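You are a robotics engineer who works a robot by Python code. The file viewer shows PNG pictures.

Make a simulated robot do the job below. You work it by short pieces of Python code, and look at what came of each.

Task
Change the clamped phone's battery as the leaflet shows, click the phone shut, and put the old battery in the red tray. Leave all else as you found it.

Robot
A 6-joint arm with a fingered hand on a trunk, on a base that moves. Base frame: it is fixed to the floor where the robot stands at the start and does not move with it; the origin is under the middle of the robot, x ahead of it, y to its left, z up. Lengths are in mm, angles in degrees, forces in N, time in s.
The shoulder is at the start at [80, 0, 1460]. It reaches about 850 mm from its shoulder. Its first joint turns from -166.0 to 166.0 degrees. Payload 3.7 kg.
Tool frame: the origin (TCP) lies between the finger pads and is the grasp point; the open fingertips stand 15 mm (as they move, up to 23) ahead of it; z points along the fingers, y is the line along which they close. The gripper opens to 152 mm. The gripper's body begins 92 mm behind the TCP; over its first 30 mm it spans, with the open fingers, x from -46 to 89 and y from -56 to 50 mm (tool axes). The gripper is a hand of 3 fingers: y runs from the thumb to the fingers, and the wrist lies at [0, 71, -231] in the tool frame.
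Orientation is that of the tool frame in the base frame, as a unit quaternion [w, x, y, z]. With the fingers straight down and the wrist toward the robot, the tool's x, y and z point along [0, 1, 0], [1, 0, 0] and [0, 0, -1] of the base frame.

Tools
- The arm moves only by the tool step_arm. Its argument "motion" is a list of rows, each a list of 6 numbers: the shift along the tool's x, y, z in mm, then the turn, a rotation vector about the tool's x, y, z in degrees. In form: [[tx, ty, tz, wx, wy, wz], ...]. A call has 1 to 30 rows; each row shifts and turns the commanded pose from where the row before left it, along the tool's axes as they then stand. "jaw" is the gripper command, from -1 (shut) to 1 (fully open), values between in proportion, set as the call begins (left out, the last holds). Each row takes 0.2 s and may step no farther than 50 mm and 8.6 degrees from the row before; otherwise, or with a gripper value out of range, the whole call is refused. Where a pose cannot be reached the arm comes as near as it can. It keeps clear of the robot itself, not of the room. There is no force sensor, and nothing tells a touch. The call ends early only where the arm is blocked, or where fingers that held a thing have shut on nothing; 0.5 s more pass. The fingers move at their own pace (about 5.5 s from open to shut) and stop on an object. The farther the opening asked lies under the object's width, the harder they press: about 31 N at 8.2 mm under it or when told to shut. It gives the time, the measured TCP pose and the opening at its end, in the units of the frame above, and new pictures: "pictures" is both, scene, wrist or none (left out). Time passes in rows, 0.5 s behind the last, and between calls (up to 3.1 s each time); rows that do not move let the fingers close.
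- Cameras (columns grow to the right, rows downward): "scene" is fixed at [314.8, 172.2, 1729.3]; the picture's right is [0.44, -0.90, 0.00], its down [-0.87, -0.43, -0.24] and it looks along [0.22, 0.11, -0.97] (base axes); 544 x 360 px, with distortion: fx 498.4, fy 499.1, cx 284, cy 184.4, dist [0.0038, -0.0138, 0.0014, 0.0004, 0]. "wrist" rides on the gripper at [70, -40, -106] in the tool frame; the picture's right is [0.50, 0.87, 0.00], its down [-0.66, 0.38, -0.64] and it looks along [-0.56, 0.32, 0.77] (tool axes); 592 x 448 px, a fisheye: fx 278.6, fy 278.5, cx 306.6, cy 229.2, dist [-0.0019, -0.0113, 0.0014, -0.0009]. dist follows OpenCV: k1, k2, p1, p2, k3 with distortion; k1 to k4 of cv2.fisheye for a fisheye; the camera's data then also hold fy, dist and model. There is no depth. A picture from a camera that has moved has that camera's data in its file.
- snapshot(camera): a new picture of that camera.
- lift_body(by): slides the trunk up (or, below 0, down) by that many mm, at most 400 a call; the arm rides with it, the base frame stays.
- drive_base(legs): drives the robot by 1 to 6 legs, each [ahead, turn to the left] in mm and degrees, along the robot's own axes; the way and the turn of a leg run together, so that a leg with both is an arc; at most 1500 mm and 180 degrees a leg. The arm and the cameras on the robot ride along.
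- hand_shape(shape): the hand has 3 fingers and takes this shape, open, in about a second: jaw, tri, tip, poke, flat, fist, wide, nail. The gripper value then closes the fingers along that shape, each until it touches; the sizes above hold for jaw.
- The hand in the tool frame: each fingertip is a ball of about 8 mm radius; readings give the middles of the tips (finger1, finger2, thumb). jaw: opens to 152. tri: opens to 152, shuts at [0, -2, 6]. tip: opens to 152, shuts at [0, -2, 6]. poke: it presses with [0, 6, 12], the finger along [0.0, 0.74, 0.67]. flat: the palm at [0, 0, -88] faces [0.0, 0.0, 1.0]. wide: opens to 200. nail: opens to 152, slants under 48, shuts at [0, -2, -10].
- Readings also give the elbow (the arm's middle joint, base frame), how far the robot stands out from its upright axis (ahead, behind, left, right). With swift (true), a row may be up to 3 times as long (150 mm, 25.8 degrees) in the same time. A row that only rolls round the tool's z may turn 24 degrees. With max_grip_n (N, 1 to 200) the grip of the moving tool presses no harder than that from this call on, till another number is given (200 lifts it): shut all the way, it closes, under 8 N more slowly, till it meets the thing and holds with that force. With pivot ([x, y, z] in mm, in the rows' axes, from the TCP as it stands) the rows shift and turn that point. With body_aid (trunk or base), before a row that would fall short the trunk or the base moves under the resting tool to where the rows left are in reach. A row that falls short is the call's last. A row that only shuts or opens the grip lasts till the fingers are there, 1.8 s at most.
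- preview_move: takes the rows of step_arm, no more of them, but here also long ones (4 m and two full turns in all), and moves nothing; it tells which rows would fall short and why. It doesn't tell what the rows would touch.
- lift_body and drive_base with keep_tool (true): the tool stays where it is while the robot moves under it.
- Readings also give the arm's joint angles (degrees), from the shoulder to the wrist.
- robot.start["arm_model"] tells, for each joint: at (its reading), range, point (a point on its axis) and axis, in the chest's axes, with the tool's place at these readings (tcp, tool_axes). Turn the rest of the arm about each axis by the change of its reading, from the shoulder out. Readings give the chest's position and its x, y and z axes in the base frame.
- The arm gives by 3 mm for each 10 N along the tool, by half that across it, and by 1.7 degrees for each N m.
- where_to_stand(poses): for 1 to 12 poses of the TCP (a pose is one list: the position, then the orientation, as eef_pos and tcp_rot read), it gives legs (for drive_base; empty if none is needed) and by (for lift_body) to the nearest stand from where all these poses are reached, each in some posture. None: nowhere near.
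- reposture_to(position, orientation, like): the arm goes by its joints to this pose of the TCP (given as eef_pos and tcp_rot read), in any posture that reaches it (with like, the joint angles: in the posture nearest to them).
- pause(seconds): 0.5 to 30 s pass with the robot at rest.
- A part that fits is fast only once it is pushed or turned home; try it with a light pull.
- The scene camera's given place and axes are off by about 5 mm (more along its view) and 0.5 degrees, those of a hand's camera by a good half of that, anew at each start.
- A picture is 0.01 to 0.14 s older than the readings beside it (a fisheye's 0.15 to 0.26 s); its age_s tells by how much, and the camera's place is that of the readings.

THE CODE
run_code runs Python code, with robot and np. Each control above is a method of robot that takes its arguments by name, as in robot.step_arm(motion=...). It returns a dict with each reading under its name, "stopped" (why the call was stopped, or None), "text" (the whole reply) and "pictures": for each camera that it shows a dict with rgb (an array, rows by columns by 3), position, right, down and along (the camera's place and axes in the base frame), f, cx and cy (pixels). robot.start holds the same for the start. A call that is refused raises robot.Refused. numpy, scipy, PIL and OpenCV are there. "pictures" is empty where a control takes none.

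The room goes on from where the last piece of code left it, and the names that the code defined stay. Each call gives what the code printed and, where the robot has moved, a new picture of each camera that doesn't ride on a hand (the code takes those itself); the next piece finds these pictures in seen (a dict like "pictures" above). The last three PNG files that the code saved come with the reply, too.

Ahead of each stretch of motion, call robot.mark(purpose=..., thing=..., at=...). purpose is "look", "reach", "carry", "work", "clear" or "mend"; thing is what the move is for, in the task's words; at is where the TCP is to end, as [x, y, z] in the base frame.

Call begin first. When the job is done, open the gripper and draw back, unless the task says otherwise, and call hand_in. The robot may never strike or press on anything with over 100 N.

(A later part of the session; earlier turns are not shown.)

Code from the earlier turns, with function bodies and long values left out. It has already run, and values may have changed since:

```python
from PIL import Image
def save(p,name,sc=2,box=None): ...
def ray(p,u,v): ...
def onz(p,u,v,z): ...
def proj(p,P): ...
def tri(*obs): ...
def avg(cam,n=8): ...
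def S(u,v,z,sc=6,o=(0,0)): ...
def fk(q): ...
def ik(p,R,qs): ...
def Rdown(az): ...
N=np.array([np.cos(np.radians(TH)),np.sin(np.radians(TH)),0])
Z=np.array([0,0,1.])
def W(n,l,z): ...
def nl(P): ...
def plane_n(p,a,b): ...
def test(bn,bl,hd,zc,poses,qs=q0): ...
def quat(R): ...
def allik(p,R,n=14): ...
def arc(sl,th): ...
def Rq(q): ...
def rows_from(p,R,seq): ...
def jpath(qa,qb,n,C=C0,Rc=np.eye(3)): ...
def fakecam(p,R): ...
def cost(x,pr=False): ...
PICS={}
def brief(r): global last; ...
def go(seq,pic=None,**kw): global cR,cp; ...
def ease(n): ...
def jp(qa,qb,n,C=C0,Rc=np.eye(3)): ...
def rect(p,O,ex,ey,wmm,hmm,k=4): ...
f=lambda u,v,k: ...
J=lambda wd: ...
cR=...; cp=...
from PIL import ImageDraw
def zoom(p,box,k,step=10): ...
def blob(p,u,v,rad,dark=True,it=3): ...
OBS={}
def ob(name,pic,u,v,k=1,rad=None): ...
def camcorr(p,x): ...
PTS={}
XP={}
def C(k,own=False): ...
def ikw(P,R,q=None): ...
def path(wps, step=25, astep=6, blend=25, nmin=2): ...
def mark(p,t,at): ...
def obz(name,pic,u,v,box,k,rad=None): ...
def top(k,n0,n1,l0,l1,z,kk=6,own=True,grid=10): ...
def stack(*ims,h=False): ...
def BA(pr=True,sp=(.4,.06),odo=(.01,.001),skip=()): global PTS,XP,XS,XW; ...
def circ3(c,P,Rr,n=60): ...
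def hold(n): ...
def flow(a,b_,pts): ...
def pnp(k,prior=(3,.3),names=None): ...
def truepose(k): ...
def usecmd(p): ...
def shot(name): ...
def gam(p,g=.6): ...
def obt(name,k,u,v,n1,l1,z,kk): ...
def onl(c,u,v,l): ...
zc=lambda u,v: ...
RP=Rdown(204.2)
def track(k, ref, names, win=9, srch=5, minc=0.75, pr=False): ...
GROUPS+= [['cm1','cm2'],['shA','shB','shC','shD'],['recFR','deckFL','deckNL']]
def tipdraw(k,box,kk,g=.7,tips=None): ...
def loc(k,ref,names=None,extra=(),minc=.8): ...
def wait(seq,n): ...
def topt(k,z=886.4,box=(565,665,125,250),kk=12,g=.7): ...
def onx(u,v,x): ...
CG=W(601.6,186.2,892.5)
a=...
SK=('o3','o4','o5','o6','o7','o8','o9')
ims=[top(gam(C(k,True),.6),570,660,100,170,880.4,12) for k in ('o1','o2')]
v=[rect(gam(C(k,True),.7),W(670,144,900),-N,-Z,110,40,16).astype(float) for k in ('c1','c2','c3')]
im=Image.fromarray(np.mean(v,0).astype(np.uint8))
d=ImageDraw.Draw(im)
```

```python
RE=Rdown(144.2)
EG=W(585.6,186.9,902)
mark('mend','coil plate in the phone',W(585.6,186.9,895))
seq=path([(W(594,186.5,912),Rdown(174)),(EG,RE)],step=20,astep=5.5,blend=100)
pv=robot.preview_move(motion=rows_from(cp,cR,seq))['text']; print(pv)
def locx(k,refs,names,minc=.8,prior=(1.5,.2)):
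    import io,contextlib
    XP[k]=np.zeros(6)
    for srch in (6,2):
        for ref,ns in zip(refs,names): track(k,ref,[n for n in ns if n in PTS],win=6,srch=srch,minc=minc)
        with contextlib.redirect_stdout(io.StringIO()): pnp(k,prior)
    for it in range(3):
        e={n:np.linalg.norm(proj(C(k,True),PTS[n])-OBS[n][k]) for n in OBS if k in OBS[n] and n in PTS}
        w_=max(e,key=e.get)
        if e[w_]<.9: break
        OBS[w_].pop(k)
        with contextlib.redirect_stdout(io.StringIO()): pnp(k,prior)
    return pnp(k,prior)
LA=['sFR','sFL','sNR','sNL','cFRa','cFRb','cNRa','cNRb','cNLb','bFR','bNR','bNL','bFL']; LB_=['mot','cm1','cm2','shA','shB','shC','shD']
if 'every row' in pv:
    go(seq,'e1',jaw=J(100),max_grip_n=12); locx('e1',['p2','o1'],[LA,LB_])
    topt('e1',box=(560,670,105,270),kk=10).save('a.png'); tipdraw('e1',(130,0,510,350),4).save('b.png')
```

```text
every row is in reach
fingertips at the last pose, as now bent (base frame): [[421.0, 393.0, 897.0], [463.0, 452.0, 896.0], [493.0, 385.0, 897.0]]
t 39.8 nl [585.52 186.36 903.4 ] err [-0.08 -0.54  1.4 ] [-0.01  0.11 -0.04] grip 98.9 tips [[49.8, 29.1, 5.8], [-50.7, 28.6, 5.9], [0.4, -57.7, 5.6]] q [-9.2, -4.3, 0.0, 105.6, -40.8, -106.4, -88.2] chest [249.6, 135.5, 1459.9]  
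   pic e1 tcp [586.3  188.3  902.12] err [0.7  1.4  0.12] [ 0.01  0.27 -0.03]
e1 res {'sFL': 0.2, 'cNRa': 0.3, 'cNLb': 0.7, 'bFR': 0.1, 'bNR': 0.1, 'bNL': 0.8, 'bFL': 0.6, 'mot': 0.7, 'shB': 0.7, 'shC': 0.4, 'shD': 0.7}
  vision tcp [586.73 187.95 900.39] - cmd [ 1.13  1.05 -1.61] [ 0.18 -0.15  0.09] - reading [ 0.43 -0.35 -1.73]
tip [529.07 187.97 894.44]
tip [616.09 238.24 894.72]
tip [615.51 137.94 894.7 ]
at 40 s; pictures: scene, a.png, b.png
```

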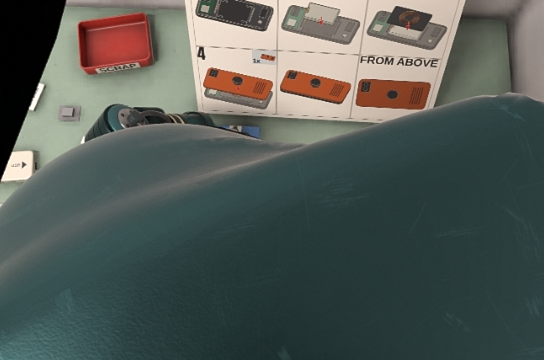

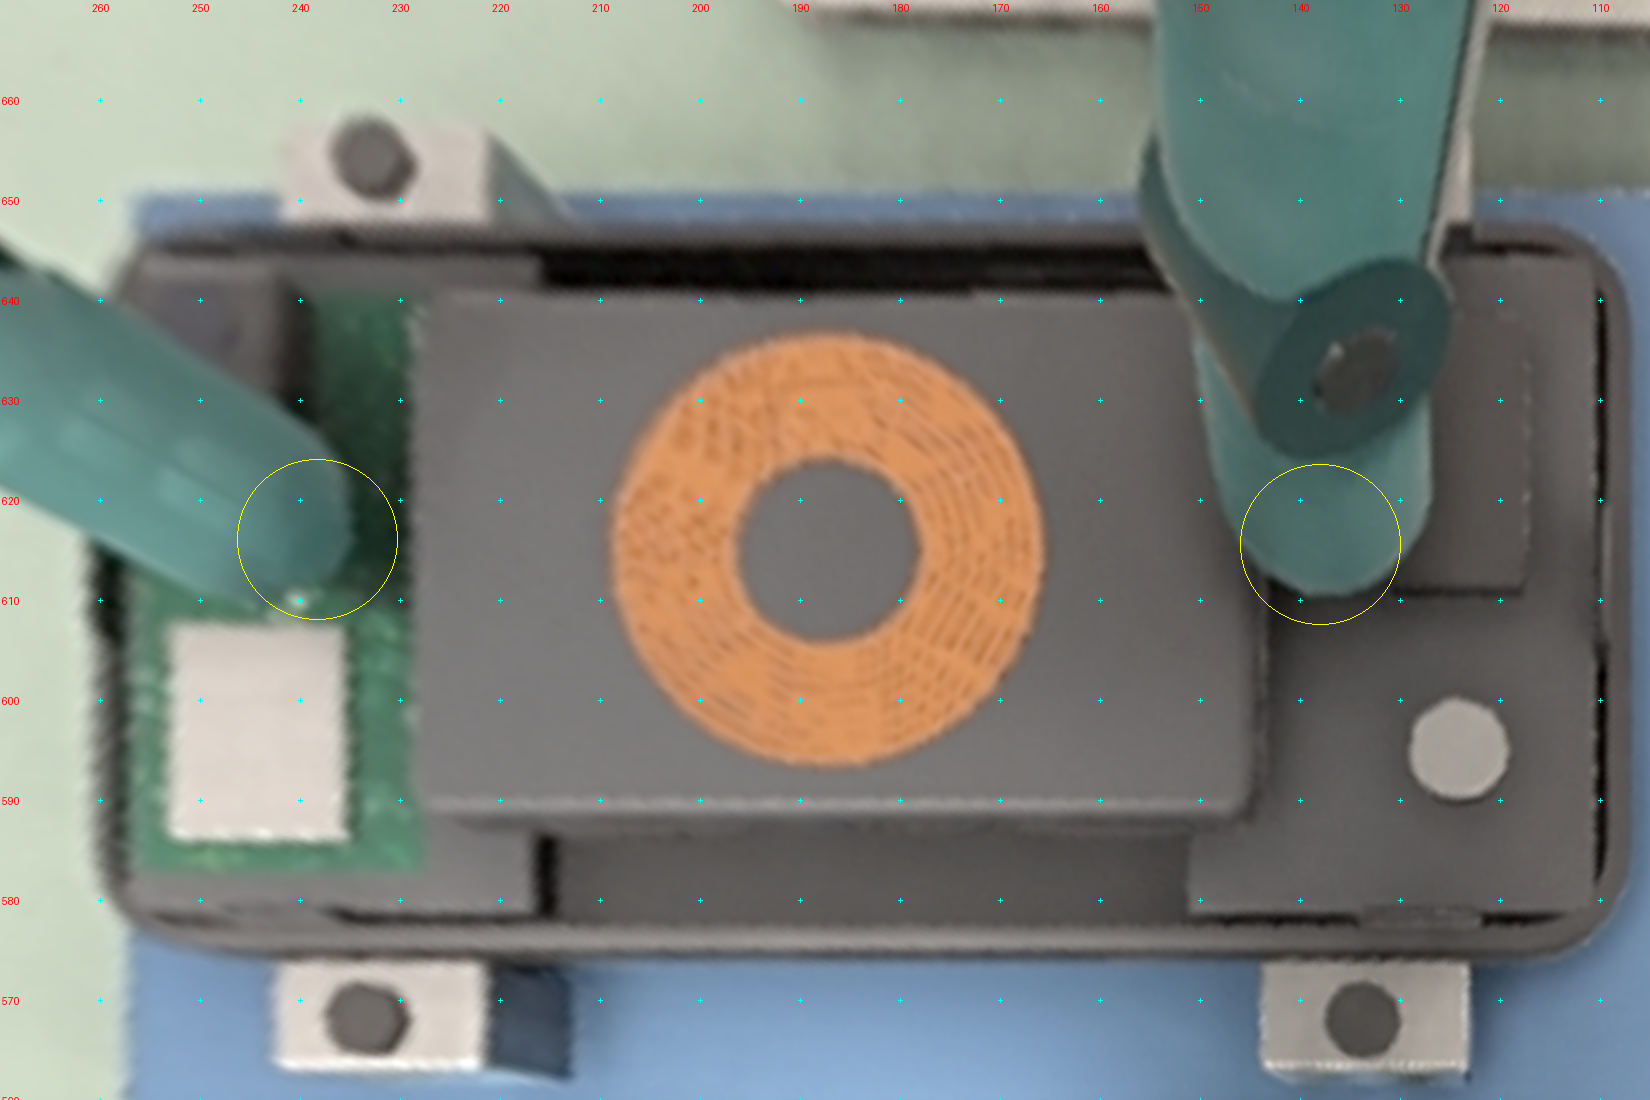

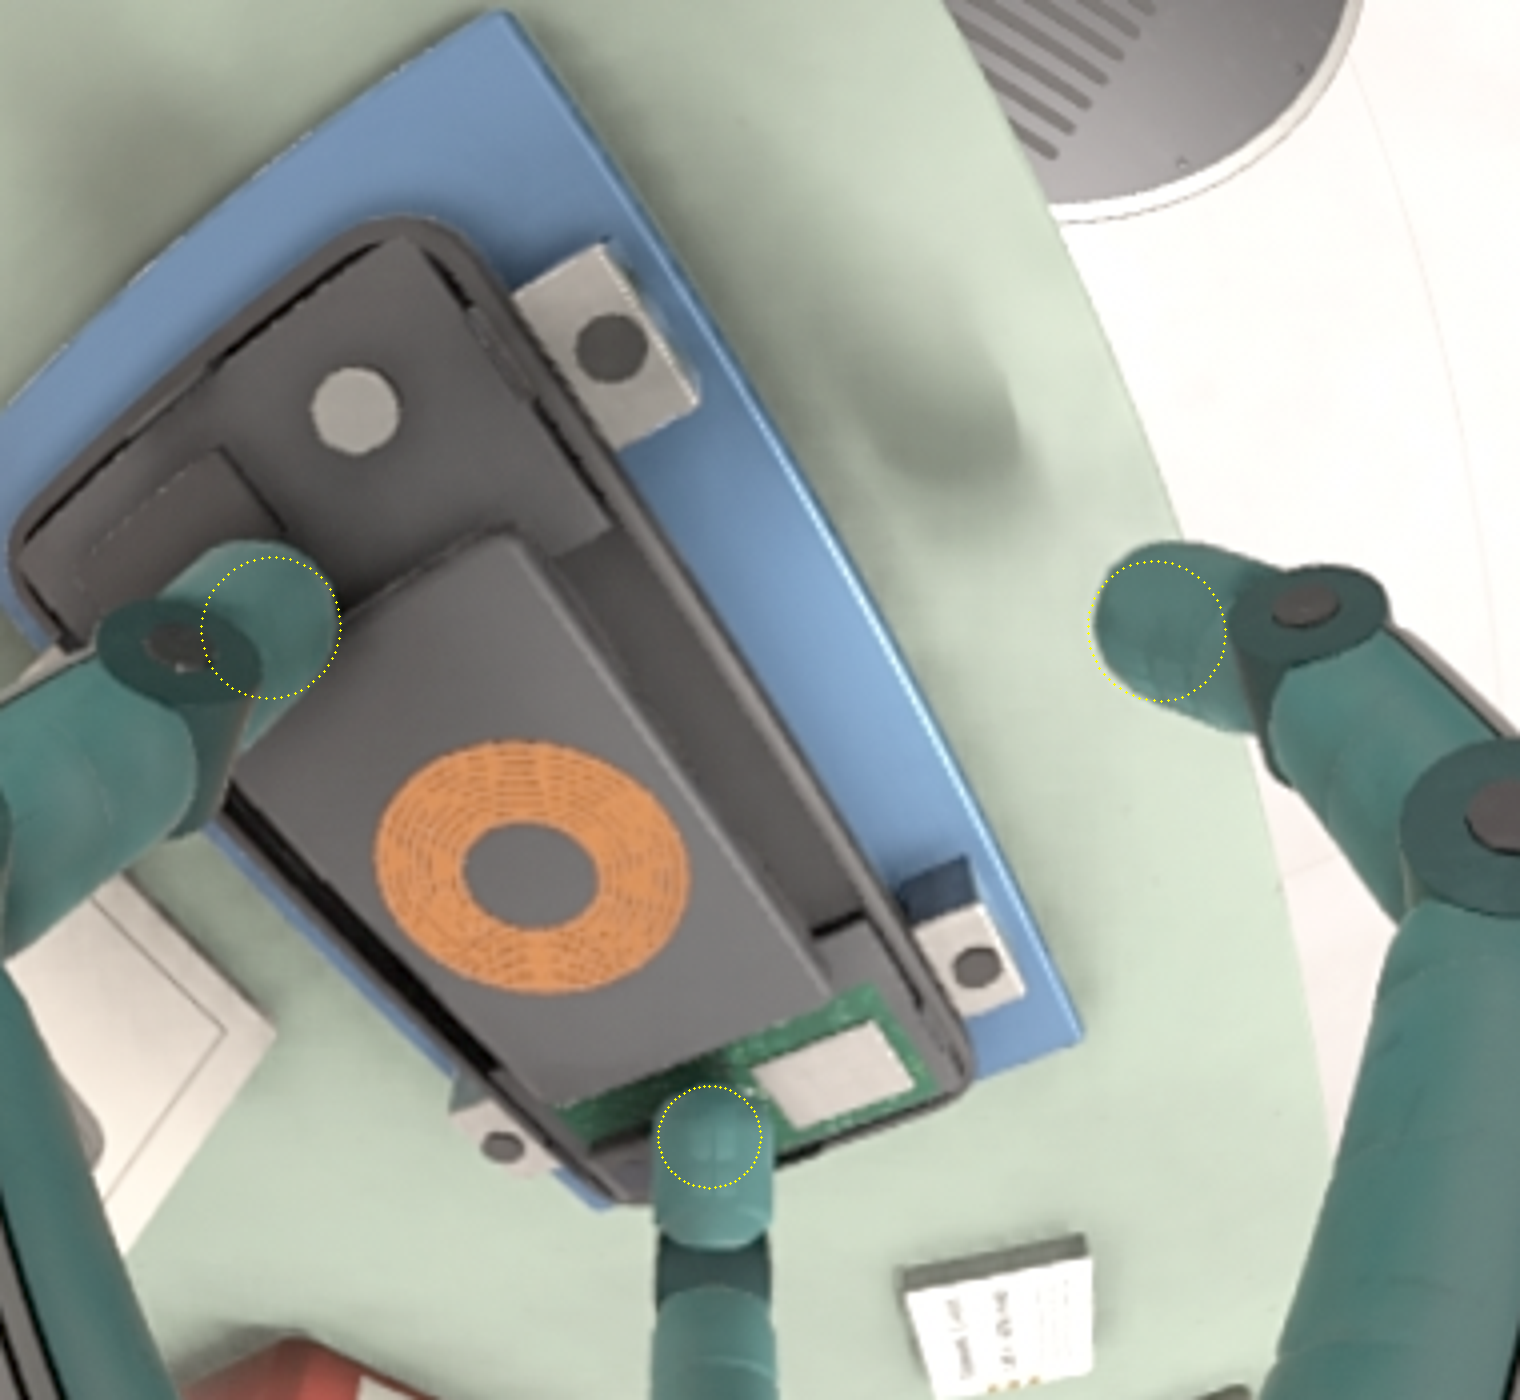

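```python
for n_,uv in dict(sNR=(611,348),sNL=(977,967),sFL=(503,1148),mot=(356,410),coil=(531,875),cNRa=(606,241),cNRb=(700,401),cNLb=(1025,993),shB=(873,1020),shA=(751,1066),shC=(916,1088),shD=(794,1128),bFR=(906,1288),bNR=(1093,1257),lBL=(277,1033),pcbN=(873,984),deckNL=(866,924)).items(): obz(n_,'e1',*uv,(130,0),4)
obz('pcbN','o1',753,1155,(160,0),5)
GROUPS.append(['pcbF','pcbN'])
BA(['shA','cm1','pcbF','pcbN','deckFL','deckNL','recFR','coil','mot','sNR','sFL','sFR','sNL','knob','bFR'],sp=(.9,.15),odo=(2,.2),skip=SK)
pnp('e1',(.9,.15)); topt('e1',z=886.4,box=(560,670,105,270),kk=6).save('a.png')
```

```text
cost 94.5 XW [-0.64  0.89  3.46  0.3  -0.03  0.09] sd [0.36 1.58 1.78 0.1  0.11 0.11] XS [ 1.96  1.47  2.11 -0.46 -0.5  -0.36] odo [-0.35  1.09 -0.31]
sFR [659.6  134.01 880.85] {'p1': 0.1, 'sc': 0.3, 'p2': 0.2, 'p3': 0.4, 'c1': 0.2, 'o1': 0.4, 'o2': 0.1, 'c2': 0.1, 'c3': 0.1}
sNR [569.04 133.9  880.86] {'p1': 0.2, 'sc': 0.4, 'leaf': 0.2, 'p2': 0.5, 'p3': 0.2, 'c1': 0.2, 'o1': 0.4, 'c2': 0.2, 'c3': 0.2, 'e1': 0.2}
sFL [659.3  238.49 880.8 ] {'p1': 0.2, 'sc': 0.1, 'p2': 0.3, 'p3': 0.6, 'o1': 0.2, 'o2': 0.5, 'e1': 0.0}
sNL [568.84 238.27 880.81] {'p1': 0.1, 'sc': 0.2, 'leaf': 0.4, 'p2': 0.4, 'p3': 0.2, 'c1': 0.5, 'o1': 0.6, 'e1': 0.2}
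knob [613.74 185.81 905.57] {'p1': 0.8, 'sc': 0.4, 'p2': 0.2, 'p3': 0.4}
bFR [623.02 346.56 865.89] {'p2': 0.3, 'sc': 0.3, 'p1': 0.4, 'p3': 0.2, 'o1': 0.6, 'o2': 0.3, 'e1': 1.0}
coil [614.18 186.47 887.46] {'o1': 0.1, 'c1': 0.2, 'o2': 0.0, 'e1': 0.1}
mot [596.09 123.84 884.35] {'o1': 0.5, 'c1': 0.2, 'o2': 0.3, 'c2': 0.1, 'c3': 0.2, 'e1': 0.2}
deckNL [580.14 221.14 881.35] {'o1': 0.5, 'c1': 0.1, 'e1': 0.5}
cm1 [637.13 249.89 887.27] {'o1': 0.1, 'o2': 0.1}
shA [608.87 238.42 883.21] {'o1': 0.8, 'o2': 0.0, 'e1': 0.7}
recFR [648.35 151.97 881.33] {'o1': 0.4, 'o2': 0.3}
deckFL [648.21 221.45 881.33] {'o1': 0.2, 'o2': 0.2}
pcbF [644.09 232.18 881.81] {'o1': 0.1, 'o2': 0.1}
pcbN [584.12 232.52 881.81] {'e1': 0.1, 'o1': 0.2}
e1 res {'sNR': 0.2, 'sFL': 0.0, 'sNL': 0.2, 'lBL': 0.3, 'cNRa': 0.8, 'cNRb': 0.1, 'cNLb': 0.5, 'bFR': 1.0, 'bNR': 0.8, 'bNL': 0.2, 'bFL': 0.2, 'coil': 0.1, 'mot': 0.2, 'deckNL': 0.5, 'shA': 0.7, 'shB': 0.3, 'shC': 0.4, 'shD': 0.5, 'pcbN': 0.1}
  vision tcp [586.53 187.37 901.18] - cmd [ 0.93  0.47 -0.82] [ 0.02 -0.24  0.24] - reading [ 0.23 -0.93 -0.94]
tip [528.88 187.23 895.14]
tip [615.78 237.71 895.42]
tip [615.44 137.42 895.67]
at 40 s; pictures: a.png
```

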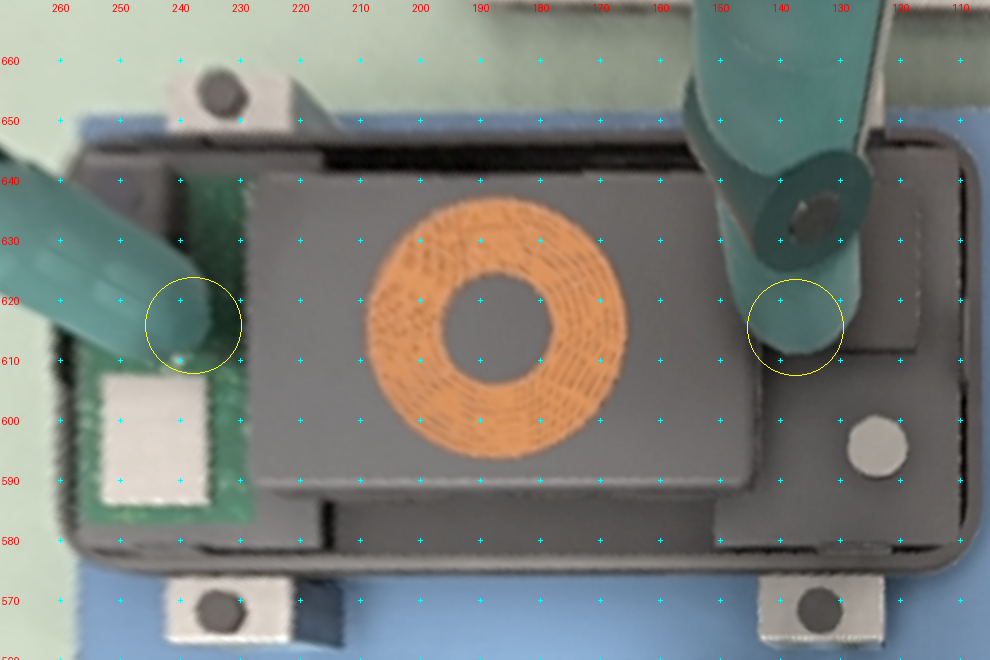

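```python
EG=W(584.6,185.9,894)
mark('reach','coil plate in the phone',EG)
go(path([(EG+3*Z,RE),(EG,RE)],step=3),'e2')
LE=['sNR','sNL','sFL','mot','cNRa','cNRb','cNLb','shB','shC','bFR','bNR','lBL','pcbN']
locx('e2',['e1'],[LE]); topt('e2',z=887.3,box=(560,670,105,270),kk=9).save('a.png')
```

```text
t 40.9 nl [585.64 187.62 898.5 ] err [1.04 1.72 4.5 ] [-0.54 -0.6   0.21] grip 98.5 tips [[49.8, 29.1, 5.8], [-50.7, 28.6, 5.9], [0.4, -57.7, 5.6]] q [-10.0, -4.6, 0.0, 104.7, -41.5, -105.8, -87.0] chest [248.6, 133.2, 1460.1]  
   pic e2 tcp [586.05 187.79 898.75] err [1.45 1.89 4.75] [-0.58 -0.64  0.26]
e2 res {'sNR': 0.2, 'sFL': 0.2, 'sNL': 0.2, 'lBL': 0.4, 'cNRa': 0.2, 'cNRb': 0.6, 'cNLb': 0.1, 'bFR': 0.3, 'bNR': 0.3, 'mot': 0.0, 'shB': 0.1, 'shC': 0.1, 'pcbN': 0.3}
  vision tcp [585.12 187.04 897.59] - cmd [0.52 1.14 3.59] [-0.28 -0.24  0.16] - reading [-0.93 -0.76 -1.16]
tip [527.46 186.94 891.54]
tip [614.43 237.31 891.57]
tip [613.96 137.02 892.36]
at 41 s; pictures: scene, a.png
```

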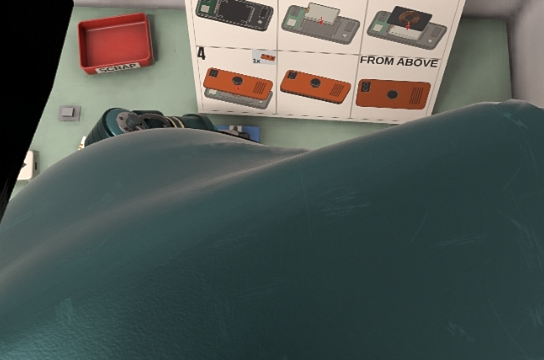

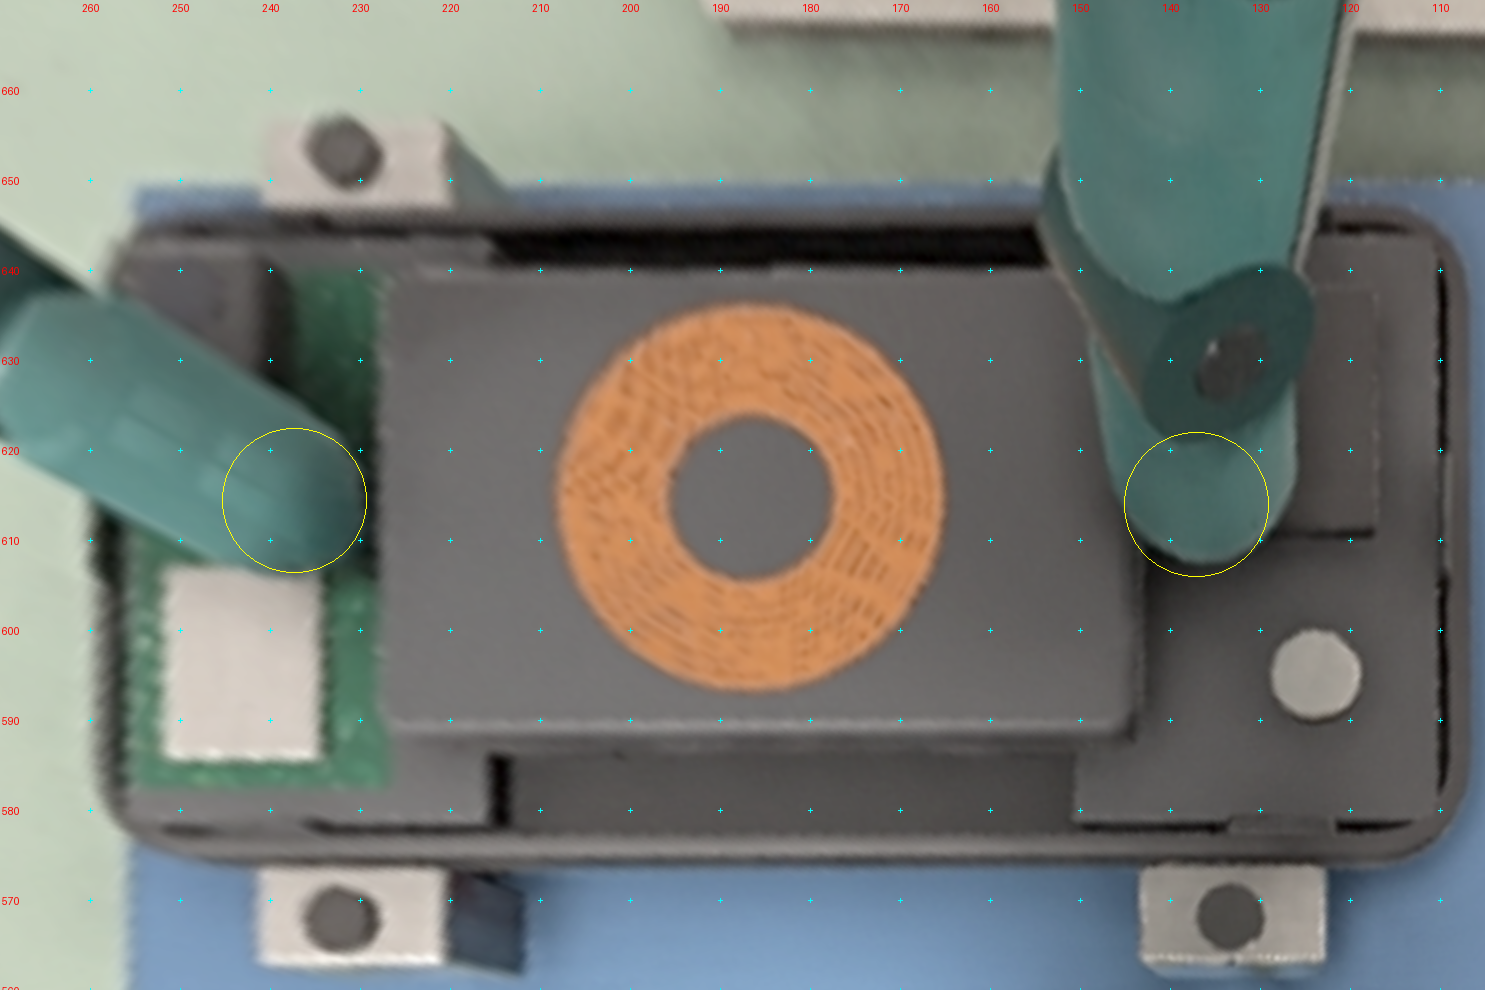

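```python
EG=W(582.6,184.9,893.5)
go([(EG+5*Z,RE),(EG+5*Z,RE),(EG+2*Z,RE),(EG,RE)],'e3',jaw=J(104))
locx('e3',['e1'],[LE]); topt('e3',z=887.3,box=(560,670,105,270),kk=9).save('a.png')
```

```text
t 42.1 nl [582.62 186.23 899.1 ] err [0.02 1.33 5.6 ] [-0.53 -0.72  0.16] grip 103.6 tips [[52.1, 29.6, 6.6], [-52.0, 30.3, 6.1], [-0.3, -60.7, 5.7]] q [-10.1, -4.9, 0.0, 105.0, -41.5, -105.9, -86.8] chest [248.4, 132.9, 1460.0]  
   pic e3 tcp [584.41 186.79 897.92] err [1.81 1.89 4.42] [-0.62 -0.67  0.09]
e3 res {'sNR': 0.2, 'sFL': 0.3, 'sNL': 0.2, 'lBL': 0.7, 'cNRa': 0.1, 'cNRb': 0.4, 'cNLb': 0.2, 'bFR': 0.4, 'mot': 0.1, 'shB': 0.1, 'shC': 0.1, 'pcbN': 0.3}
  vision tcp [583.47 185.82 897.7 ] - cmd [0.87 0.92 4.2 ] [-0.23 -0.38  0.06] - reading [-0.94 -0.97 -0.22]
tip [523.6  185.11 890.71]
tip [613.16 238.17 891.58]
tip [614.35 133.52 892.41]
at 42 s; pictures: scene, a.png
```

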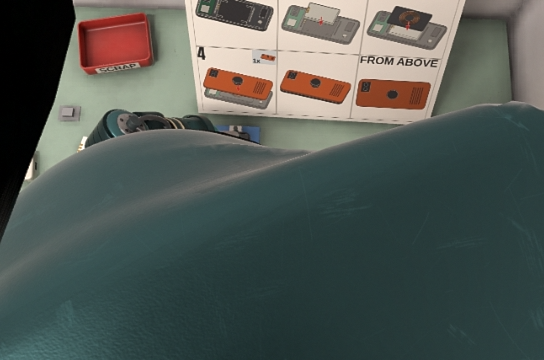

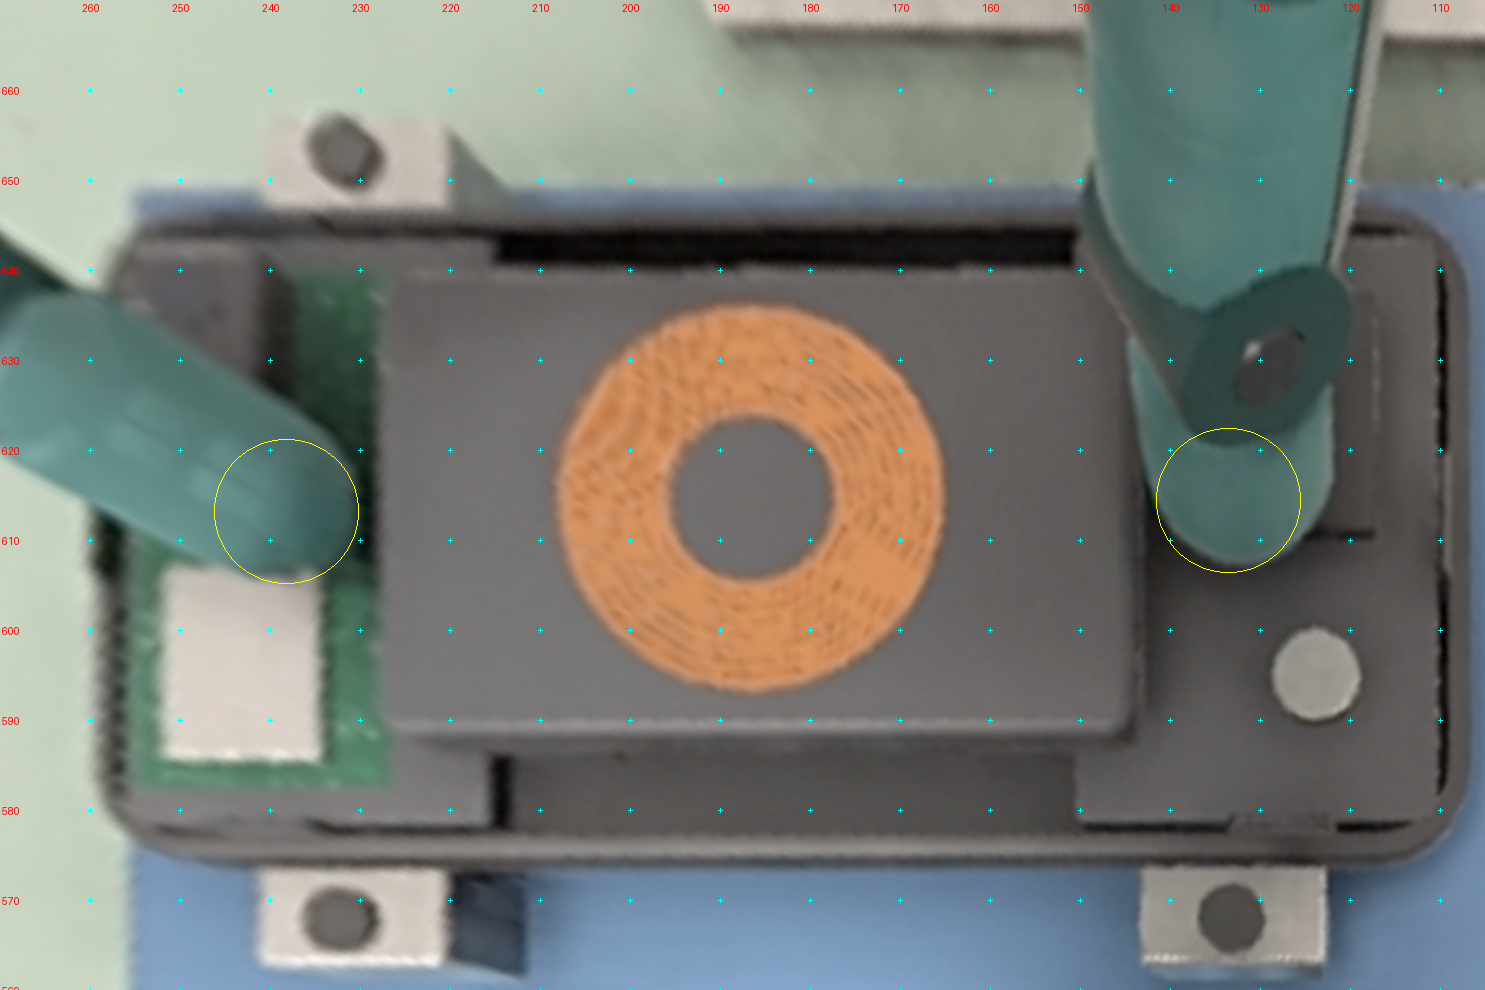

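```python
R0=RE; E0=EG.copy()
RE=Rdown(139.7); EG=W(578.4,187.3,893)
mark('reach','coil plate in the phone',EG)
go([(E0+5.5*Z,R0),(EG+7*Z,RE),(EG+4*Z,RE),(EG,RE)],'e4')
locx('e4',['e1'],[LE]); topt('e4',z=887.3,box=(560,670,105,270),kk=9).save('a.png')
```

```text
t 43.4 nl [578.62 186.59 898.5 ] err [ 0.22 -0.71  5.5 ] [-0.44 -0.92  0.1 ] grip 104.1 tips [[52.1, 29.6, 6.6], [-52.0, 30.3, 6.1], [0.2, -62.3, 6.7]] q [-10.9, -4.4, 0.0, 104.4, -41.2, -109.0, -82.4] chest [248.8, 132.7, 1460.0]  
   pic e4 tcp [579.6  187.98 898.31] err [1.2  0.68 5.31] [-0.56 -0.93  0.05]
e4 res {'sNR': 0.1, 'sFL': 0.2, 'sNL': 0.0, 'lBL': 0.5, 'cNRa': 0.5, 'cNLb': 0.5, 'bFR': 0.4, 'bNR': 0.3, 'mot': 0.5, 'shB': 0.3, 'shC': 0.1, 'pcbN': 0.2}
  vision tcp [579.03 187.66 897.28] - cmd [0.63 0.36 4.28] [-0.34 -0.46  0.05] - reading [-0.57 -0.32 -1.03]
tip [519.3  191.64 890.17]
tip [612.75 237.51 891.15]
tip [605.97 131.42 891.13]
at 43 s; pictures: scene, a.png
```

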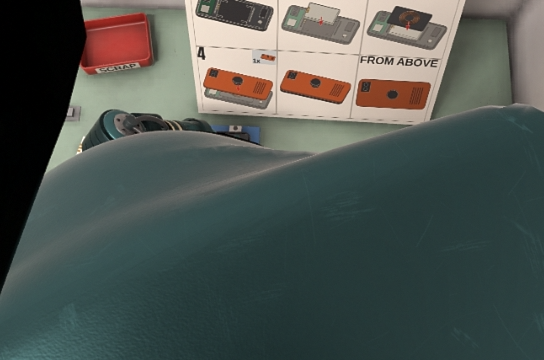

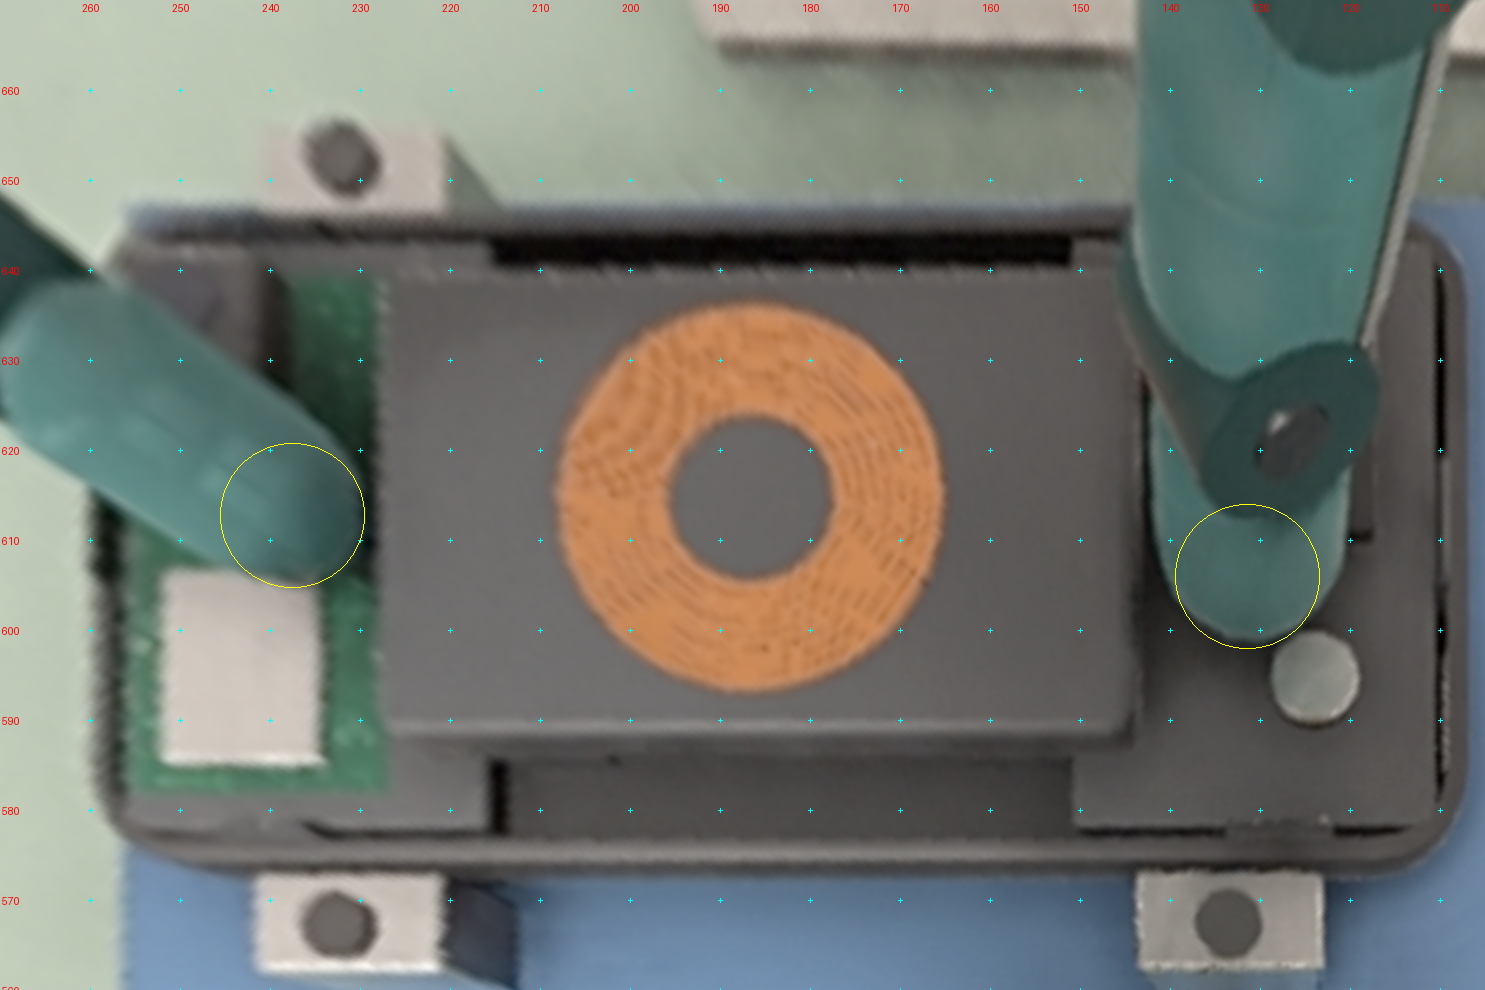

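```python
R0=RE; E0=EG.copy()
RE=Rdown(143.7); EG=W(584.6,185.6,896.3)
go([(E0+5.5*Z,R0),(EG+2.5*Z,RE),(EG+2*Z,RE),(EG,RE)],jaw=J(100))
go(hold(1),'e5',jaw=J(90),max_grip_n=12)
locx('e5',['e1'],[LE]); topt('e5',z=887.3,box=(560,670,105,270),kk=9).save('a.png'); tipdraw('e5',(130,0,510,350),3).save('b.png')
```

```text
t 44.6 nl [586.34 185.99 898.  ] err [1.74 0.39 1.7 ] [-0.21 -0.35  0.05] grip 98.8 tips [[50.5, 28.6, 6.1], [-50.2, 28.6, 5.9], [-0.1, -56.3, 5.4]] q [-9.5, -4.6, 0.0, 104.8, -41.0, -105.9, -86.9] chest [248.3, 133.3, 1459.1]  
t 45.6 nl [588.07 187.41 899.5 ] err [3.47 1.81 3.2 ] [ 0.02 -0.46  0.05] grip 84.8 tips [[39.3, 23.6, 5.5], [-46.2, 26.6, 6.3], [-0.3, -51.8, 5.8]] q [-9.3, -4.6, 0.0, 104.8, -41.0, -105.7, -86.9] chest [250.0, 133.7, 1459.9]  
   pic e5 tcp [586.9  187.38 898.23] err [2.3  1.78 1.93] [ 0.04 -0.4   0.1 ]
e5 res {'sNR': 0.0, 'sFL': 0.4, 'sNL': 0.1, 'lBL': 0.3, 'cNRa': 0.1, 'cNRb': 0.2, 'cNLb': 0.2, 'bFR': 0.3, 'bNR': 0.1, 'mot': 0.2, 'shB': 0.1, 'shC': 0.1, 'pcbN': 0.2}
  vision tcp [586.82 186.14 897.23] - cmd [2.22 0.54 0.93] [ 0.02 -0.21 -0.03] - reading [-0.08 -1.24 -1.  ]
tip [541.01 187.2  891.56]
tip [613.82 232.12 891.05]
tip [612.74 141.28 891.51]
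at 46 s; pictures: scene, a.png, b.png
```

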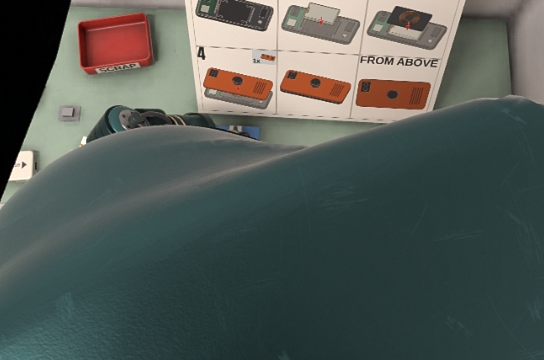

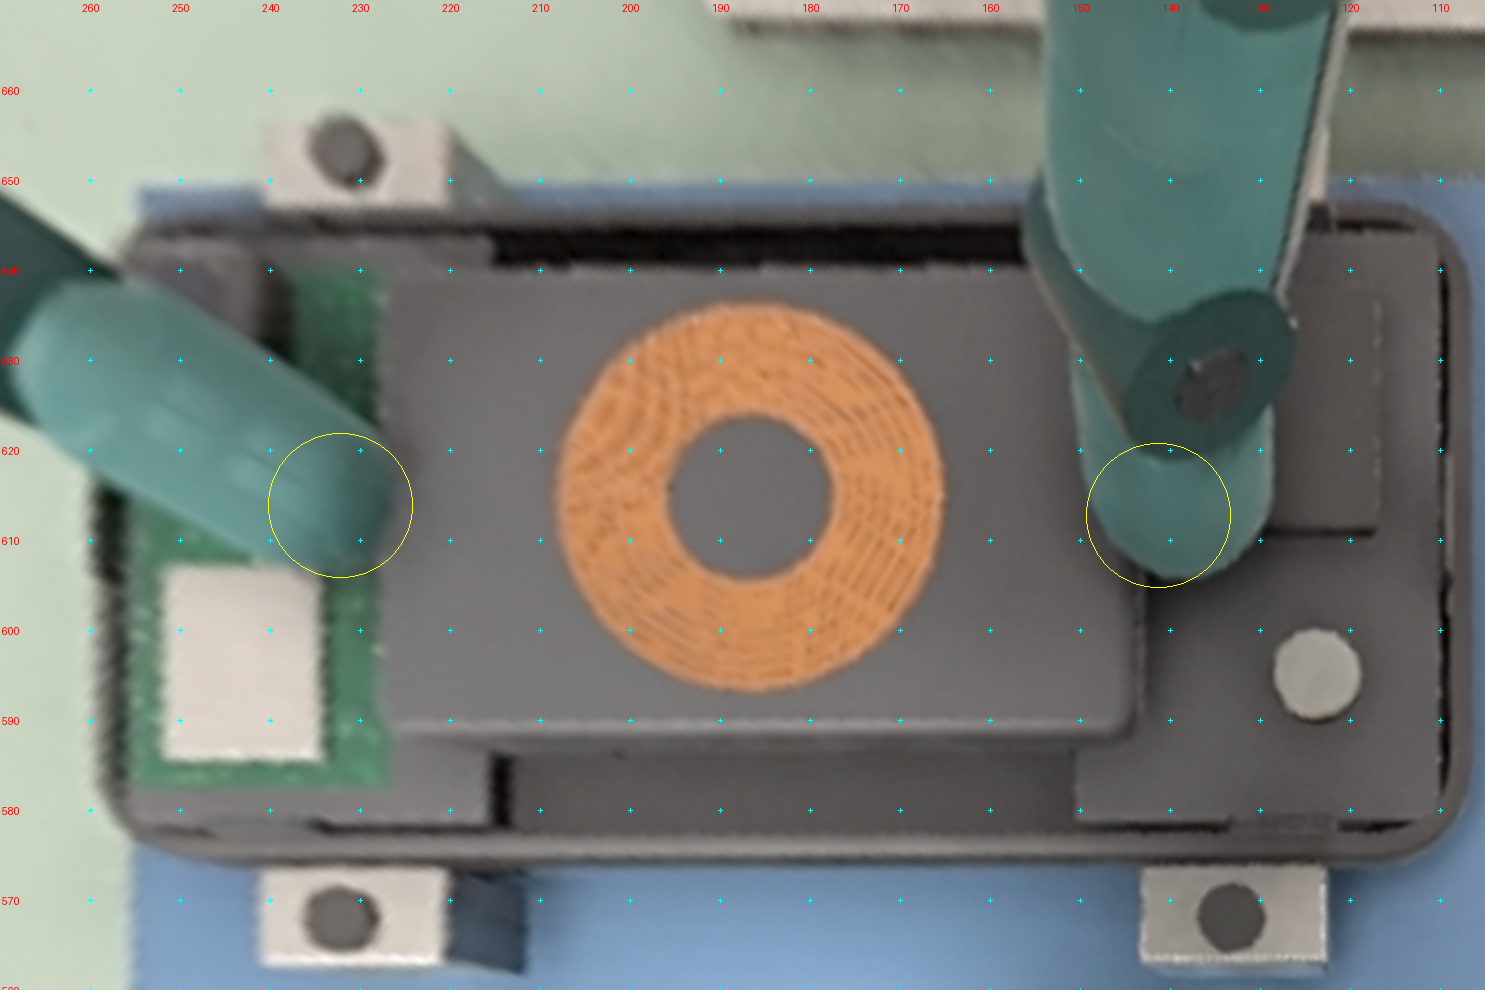

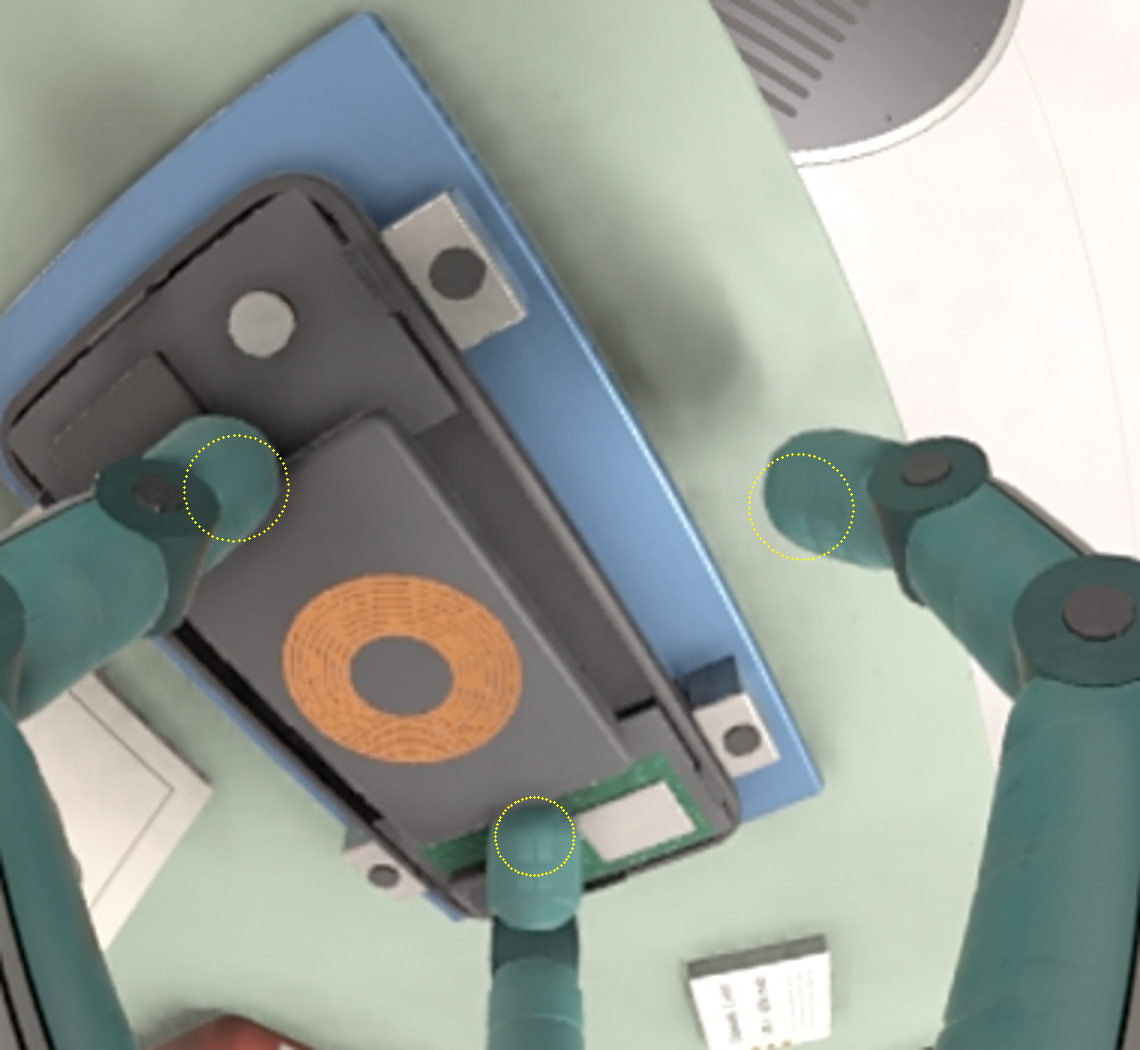

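```python
mark('work','coil plate in the phone',EG+9*Z)
go(path([(EG+9*Z+1.2*N,RE)],step=1.5),'e6')
locx('e6',['e1'],[LE]); topt('e6',z=887.3,box=(560,670,105,270),kk=9).save('a.png')
```

```text
t 47.3 nl [585.7  186.28 906.8 ] err [-0.1   0.68  1.5 ] [-0.01  0.11  0.15] grip 89.5 tips [[46.2, 27.0, 5.8], [-46.2, 26.6, 6.3], [-0.4, -52.7, 5.2]] q [-9.1, -4.4, 0.0, 106.2, -41.1, -107.0, -88.4] chest [250.2, 134.0, 1459.8]  
   pic e6 tcp [586.67 186.26 904.59] err [ 0.87  0.66 -0.71] [-0.05  0.07 -0.02]
e6 res {'sNR': 0.2, 'sFL': 0.1, 'sNL': 0.1, 'lBL': 0.1, 'cNRa': 0.1, 'cNRb': 0.4, 'cNLb': 0.1, 'bFR': 0.2, 'bNR': 0.2, 'mot': 0.0, 'shB': 0.2, 'shC': 0.1, 'pcbN': 0.1}
  vision tcp [586.37 186.02 903.56] - cmd [ 0.57  0.42 -1.74] [-0.05  0.09 -0.05] - reading [-0.31 -0.24 -1.03]
tip [532.85 186.63 897.84]
tip [613.35 231.99 897.18]
tip [612.78 140.42 898.36]
at 47 s; pictures: scene, a.png
```

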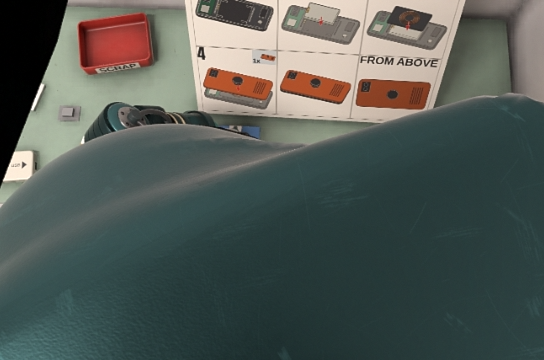

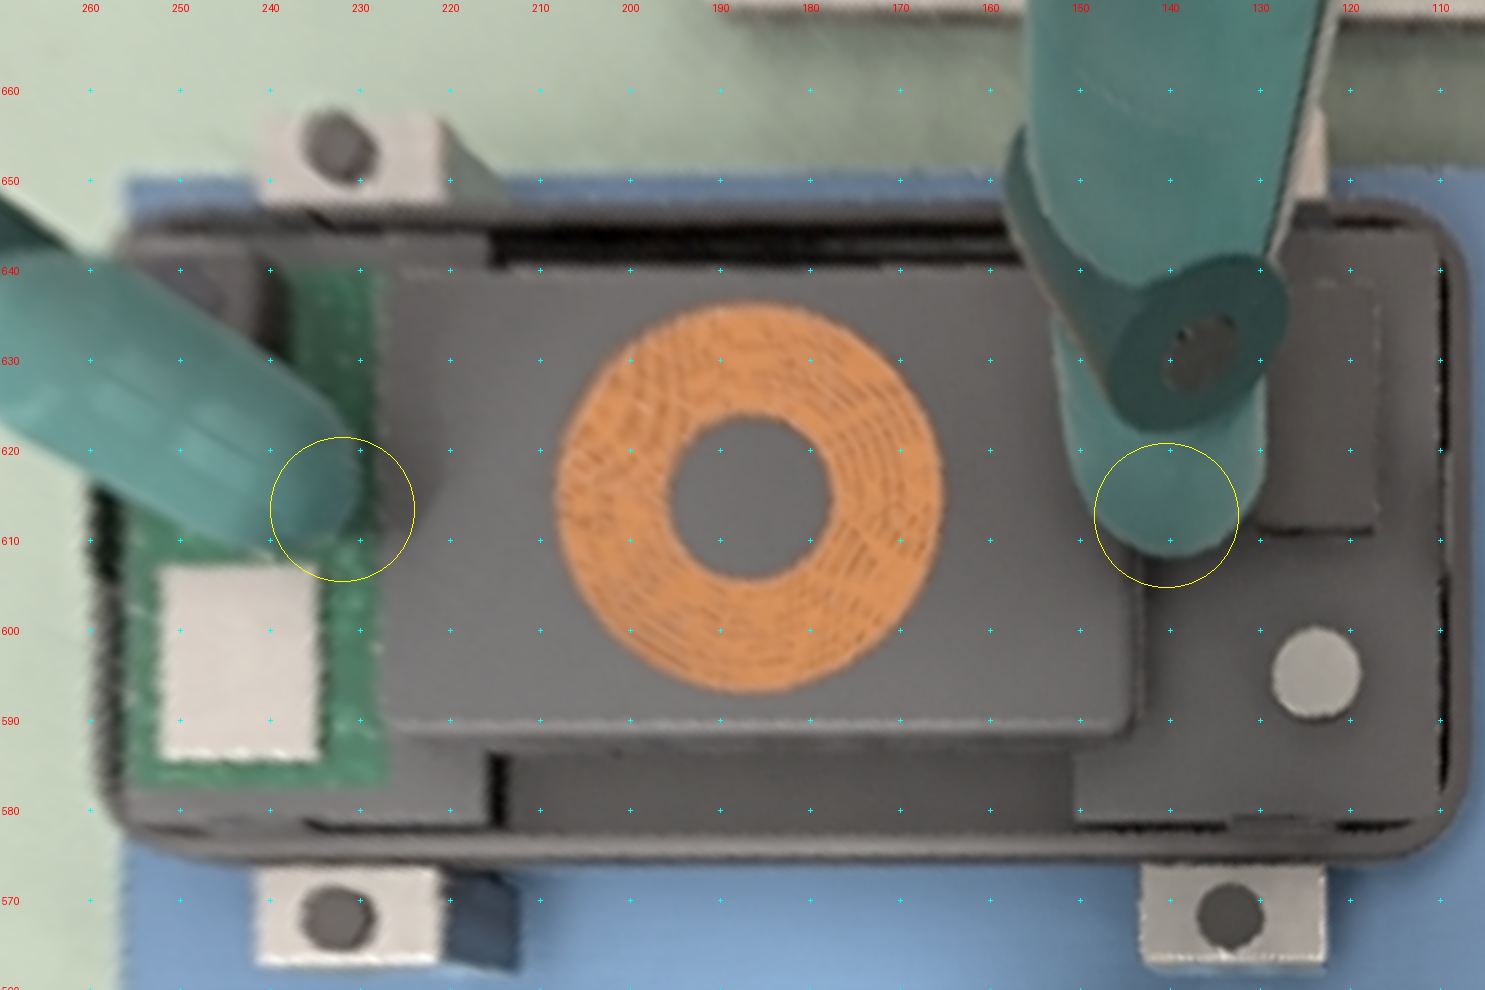

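```python
RN=Rdown(174.2); NG=W(613.5,198,914)
mark('mend','coil plate in the phone',NG)
go(path([(cp+8*Z,cR),(NG,RN)],step=20,astep=5.5))
r=robot.hand_shape(shape='nail'); brief(r); print(r['text'])
shot('n0')
go(hold(1),'n1',jaw=J(68),max_grip_n=12)
zoom(gam(PICS['n1'],.7),(110,30,510,350),4,20).save('a.png')
```

```text
t 48.9 nl [615.04 199.81 914.3 ] err [1.54 1.81 0.3 ] [ 0.04  0.25 -0.28] grip 89.5 tips [[46.2, 27.0, 5.8], [-46.2, 26.6, 6.3], [-0.4, -52.7, 5.2]] q [-6.6, -5.3, 0.0, 109.2, -36.9, -88.2, -114.5] chest [250.3, 134.1, 1459.8]  
t 49.8 nl [614.87 199.67 914.4 ] err [1.37 1.67 0.4 ] [ 0.07  0.14 -0.36] grip 144.6 tips [[71.6, 41.9, 6.2], [-72.2, 41.9, 5.5], [-0.3, -83.5, 6.9]] q [-6.6, -5.3, 0.0, 109.2, -37.0, -88.2, -114.4] chest [250.2, 134.0, 1459.8]  
time: 49.8
eef_pos: [480.5, 432.5, 914.4]
tcp_rot: [-0.001, -0.668, 0.744, 0.001]
grip_width: 144.6
shape: nail
fingertips: [[71.6, 41.9, 6.2], [-72.2, 41.9, 5.5], [-0.3, -83.5, 6.9]]
joint angles: [-6.6, -5.3, 0.0, 109.2, -37.0, -88.2, -114.4]
elbow: [294.8, 206.0, 1116.8]
trunk travel left (down, up): [-820.0, 20.0]
robot x, y, heading: [252.7, 136.6, 57.2]
stands out: [434.0, 268.0, 304.0, 304.0]
chest position: [250.2, 134.0, 1459.8]
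chest axes: [[0.5442, 0.839, 0.0], [-0.839, 0.5442, 0.0], [0.0, 0.0, 1.0]]
   pic n0 tcp [614.43 200.37 914.12] err [0.93 2.37 0.12] [ 0.09  0.16 -0.39]
t 52.3 nl [614.87 199.67 914.4 ] err [1.37 1.67 0.4 ] [ 0.07  0.14 -0.36] grip 67.6 tips [[35.9, 21.3, 3.2], [-36.5, 20.8, 3.2], [0.4, -43.1, 3.2]] q [-6.6, -5.3, 0.0, 109.2, -37.0, -88.2, -114.4] chest [250.2, 134.0, 1459.8]  
   pic n1 tcp [614.54 200.33 914.12] err [1.04 2.33 0.12] [ 0.08  0.16 -0.39]
at 52 s; pictures: scene, a.png
```

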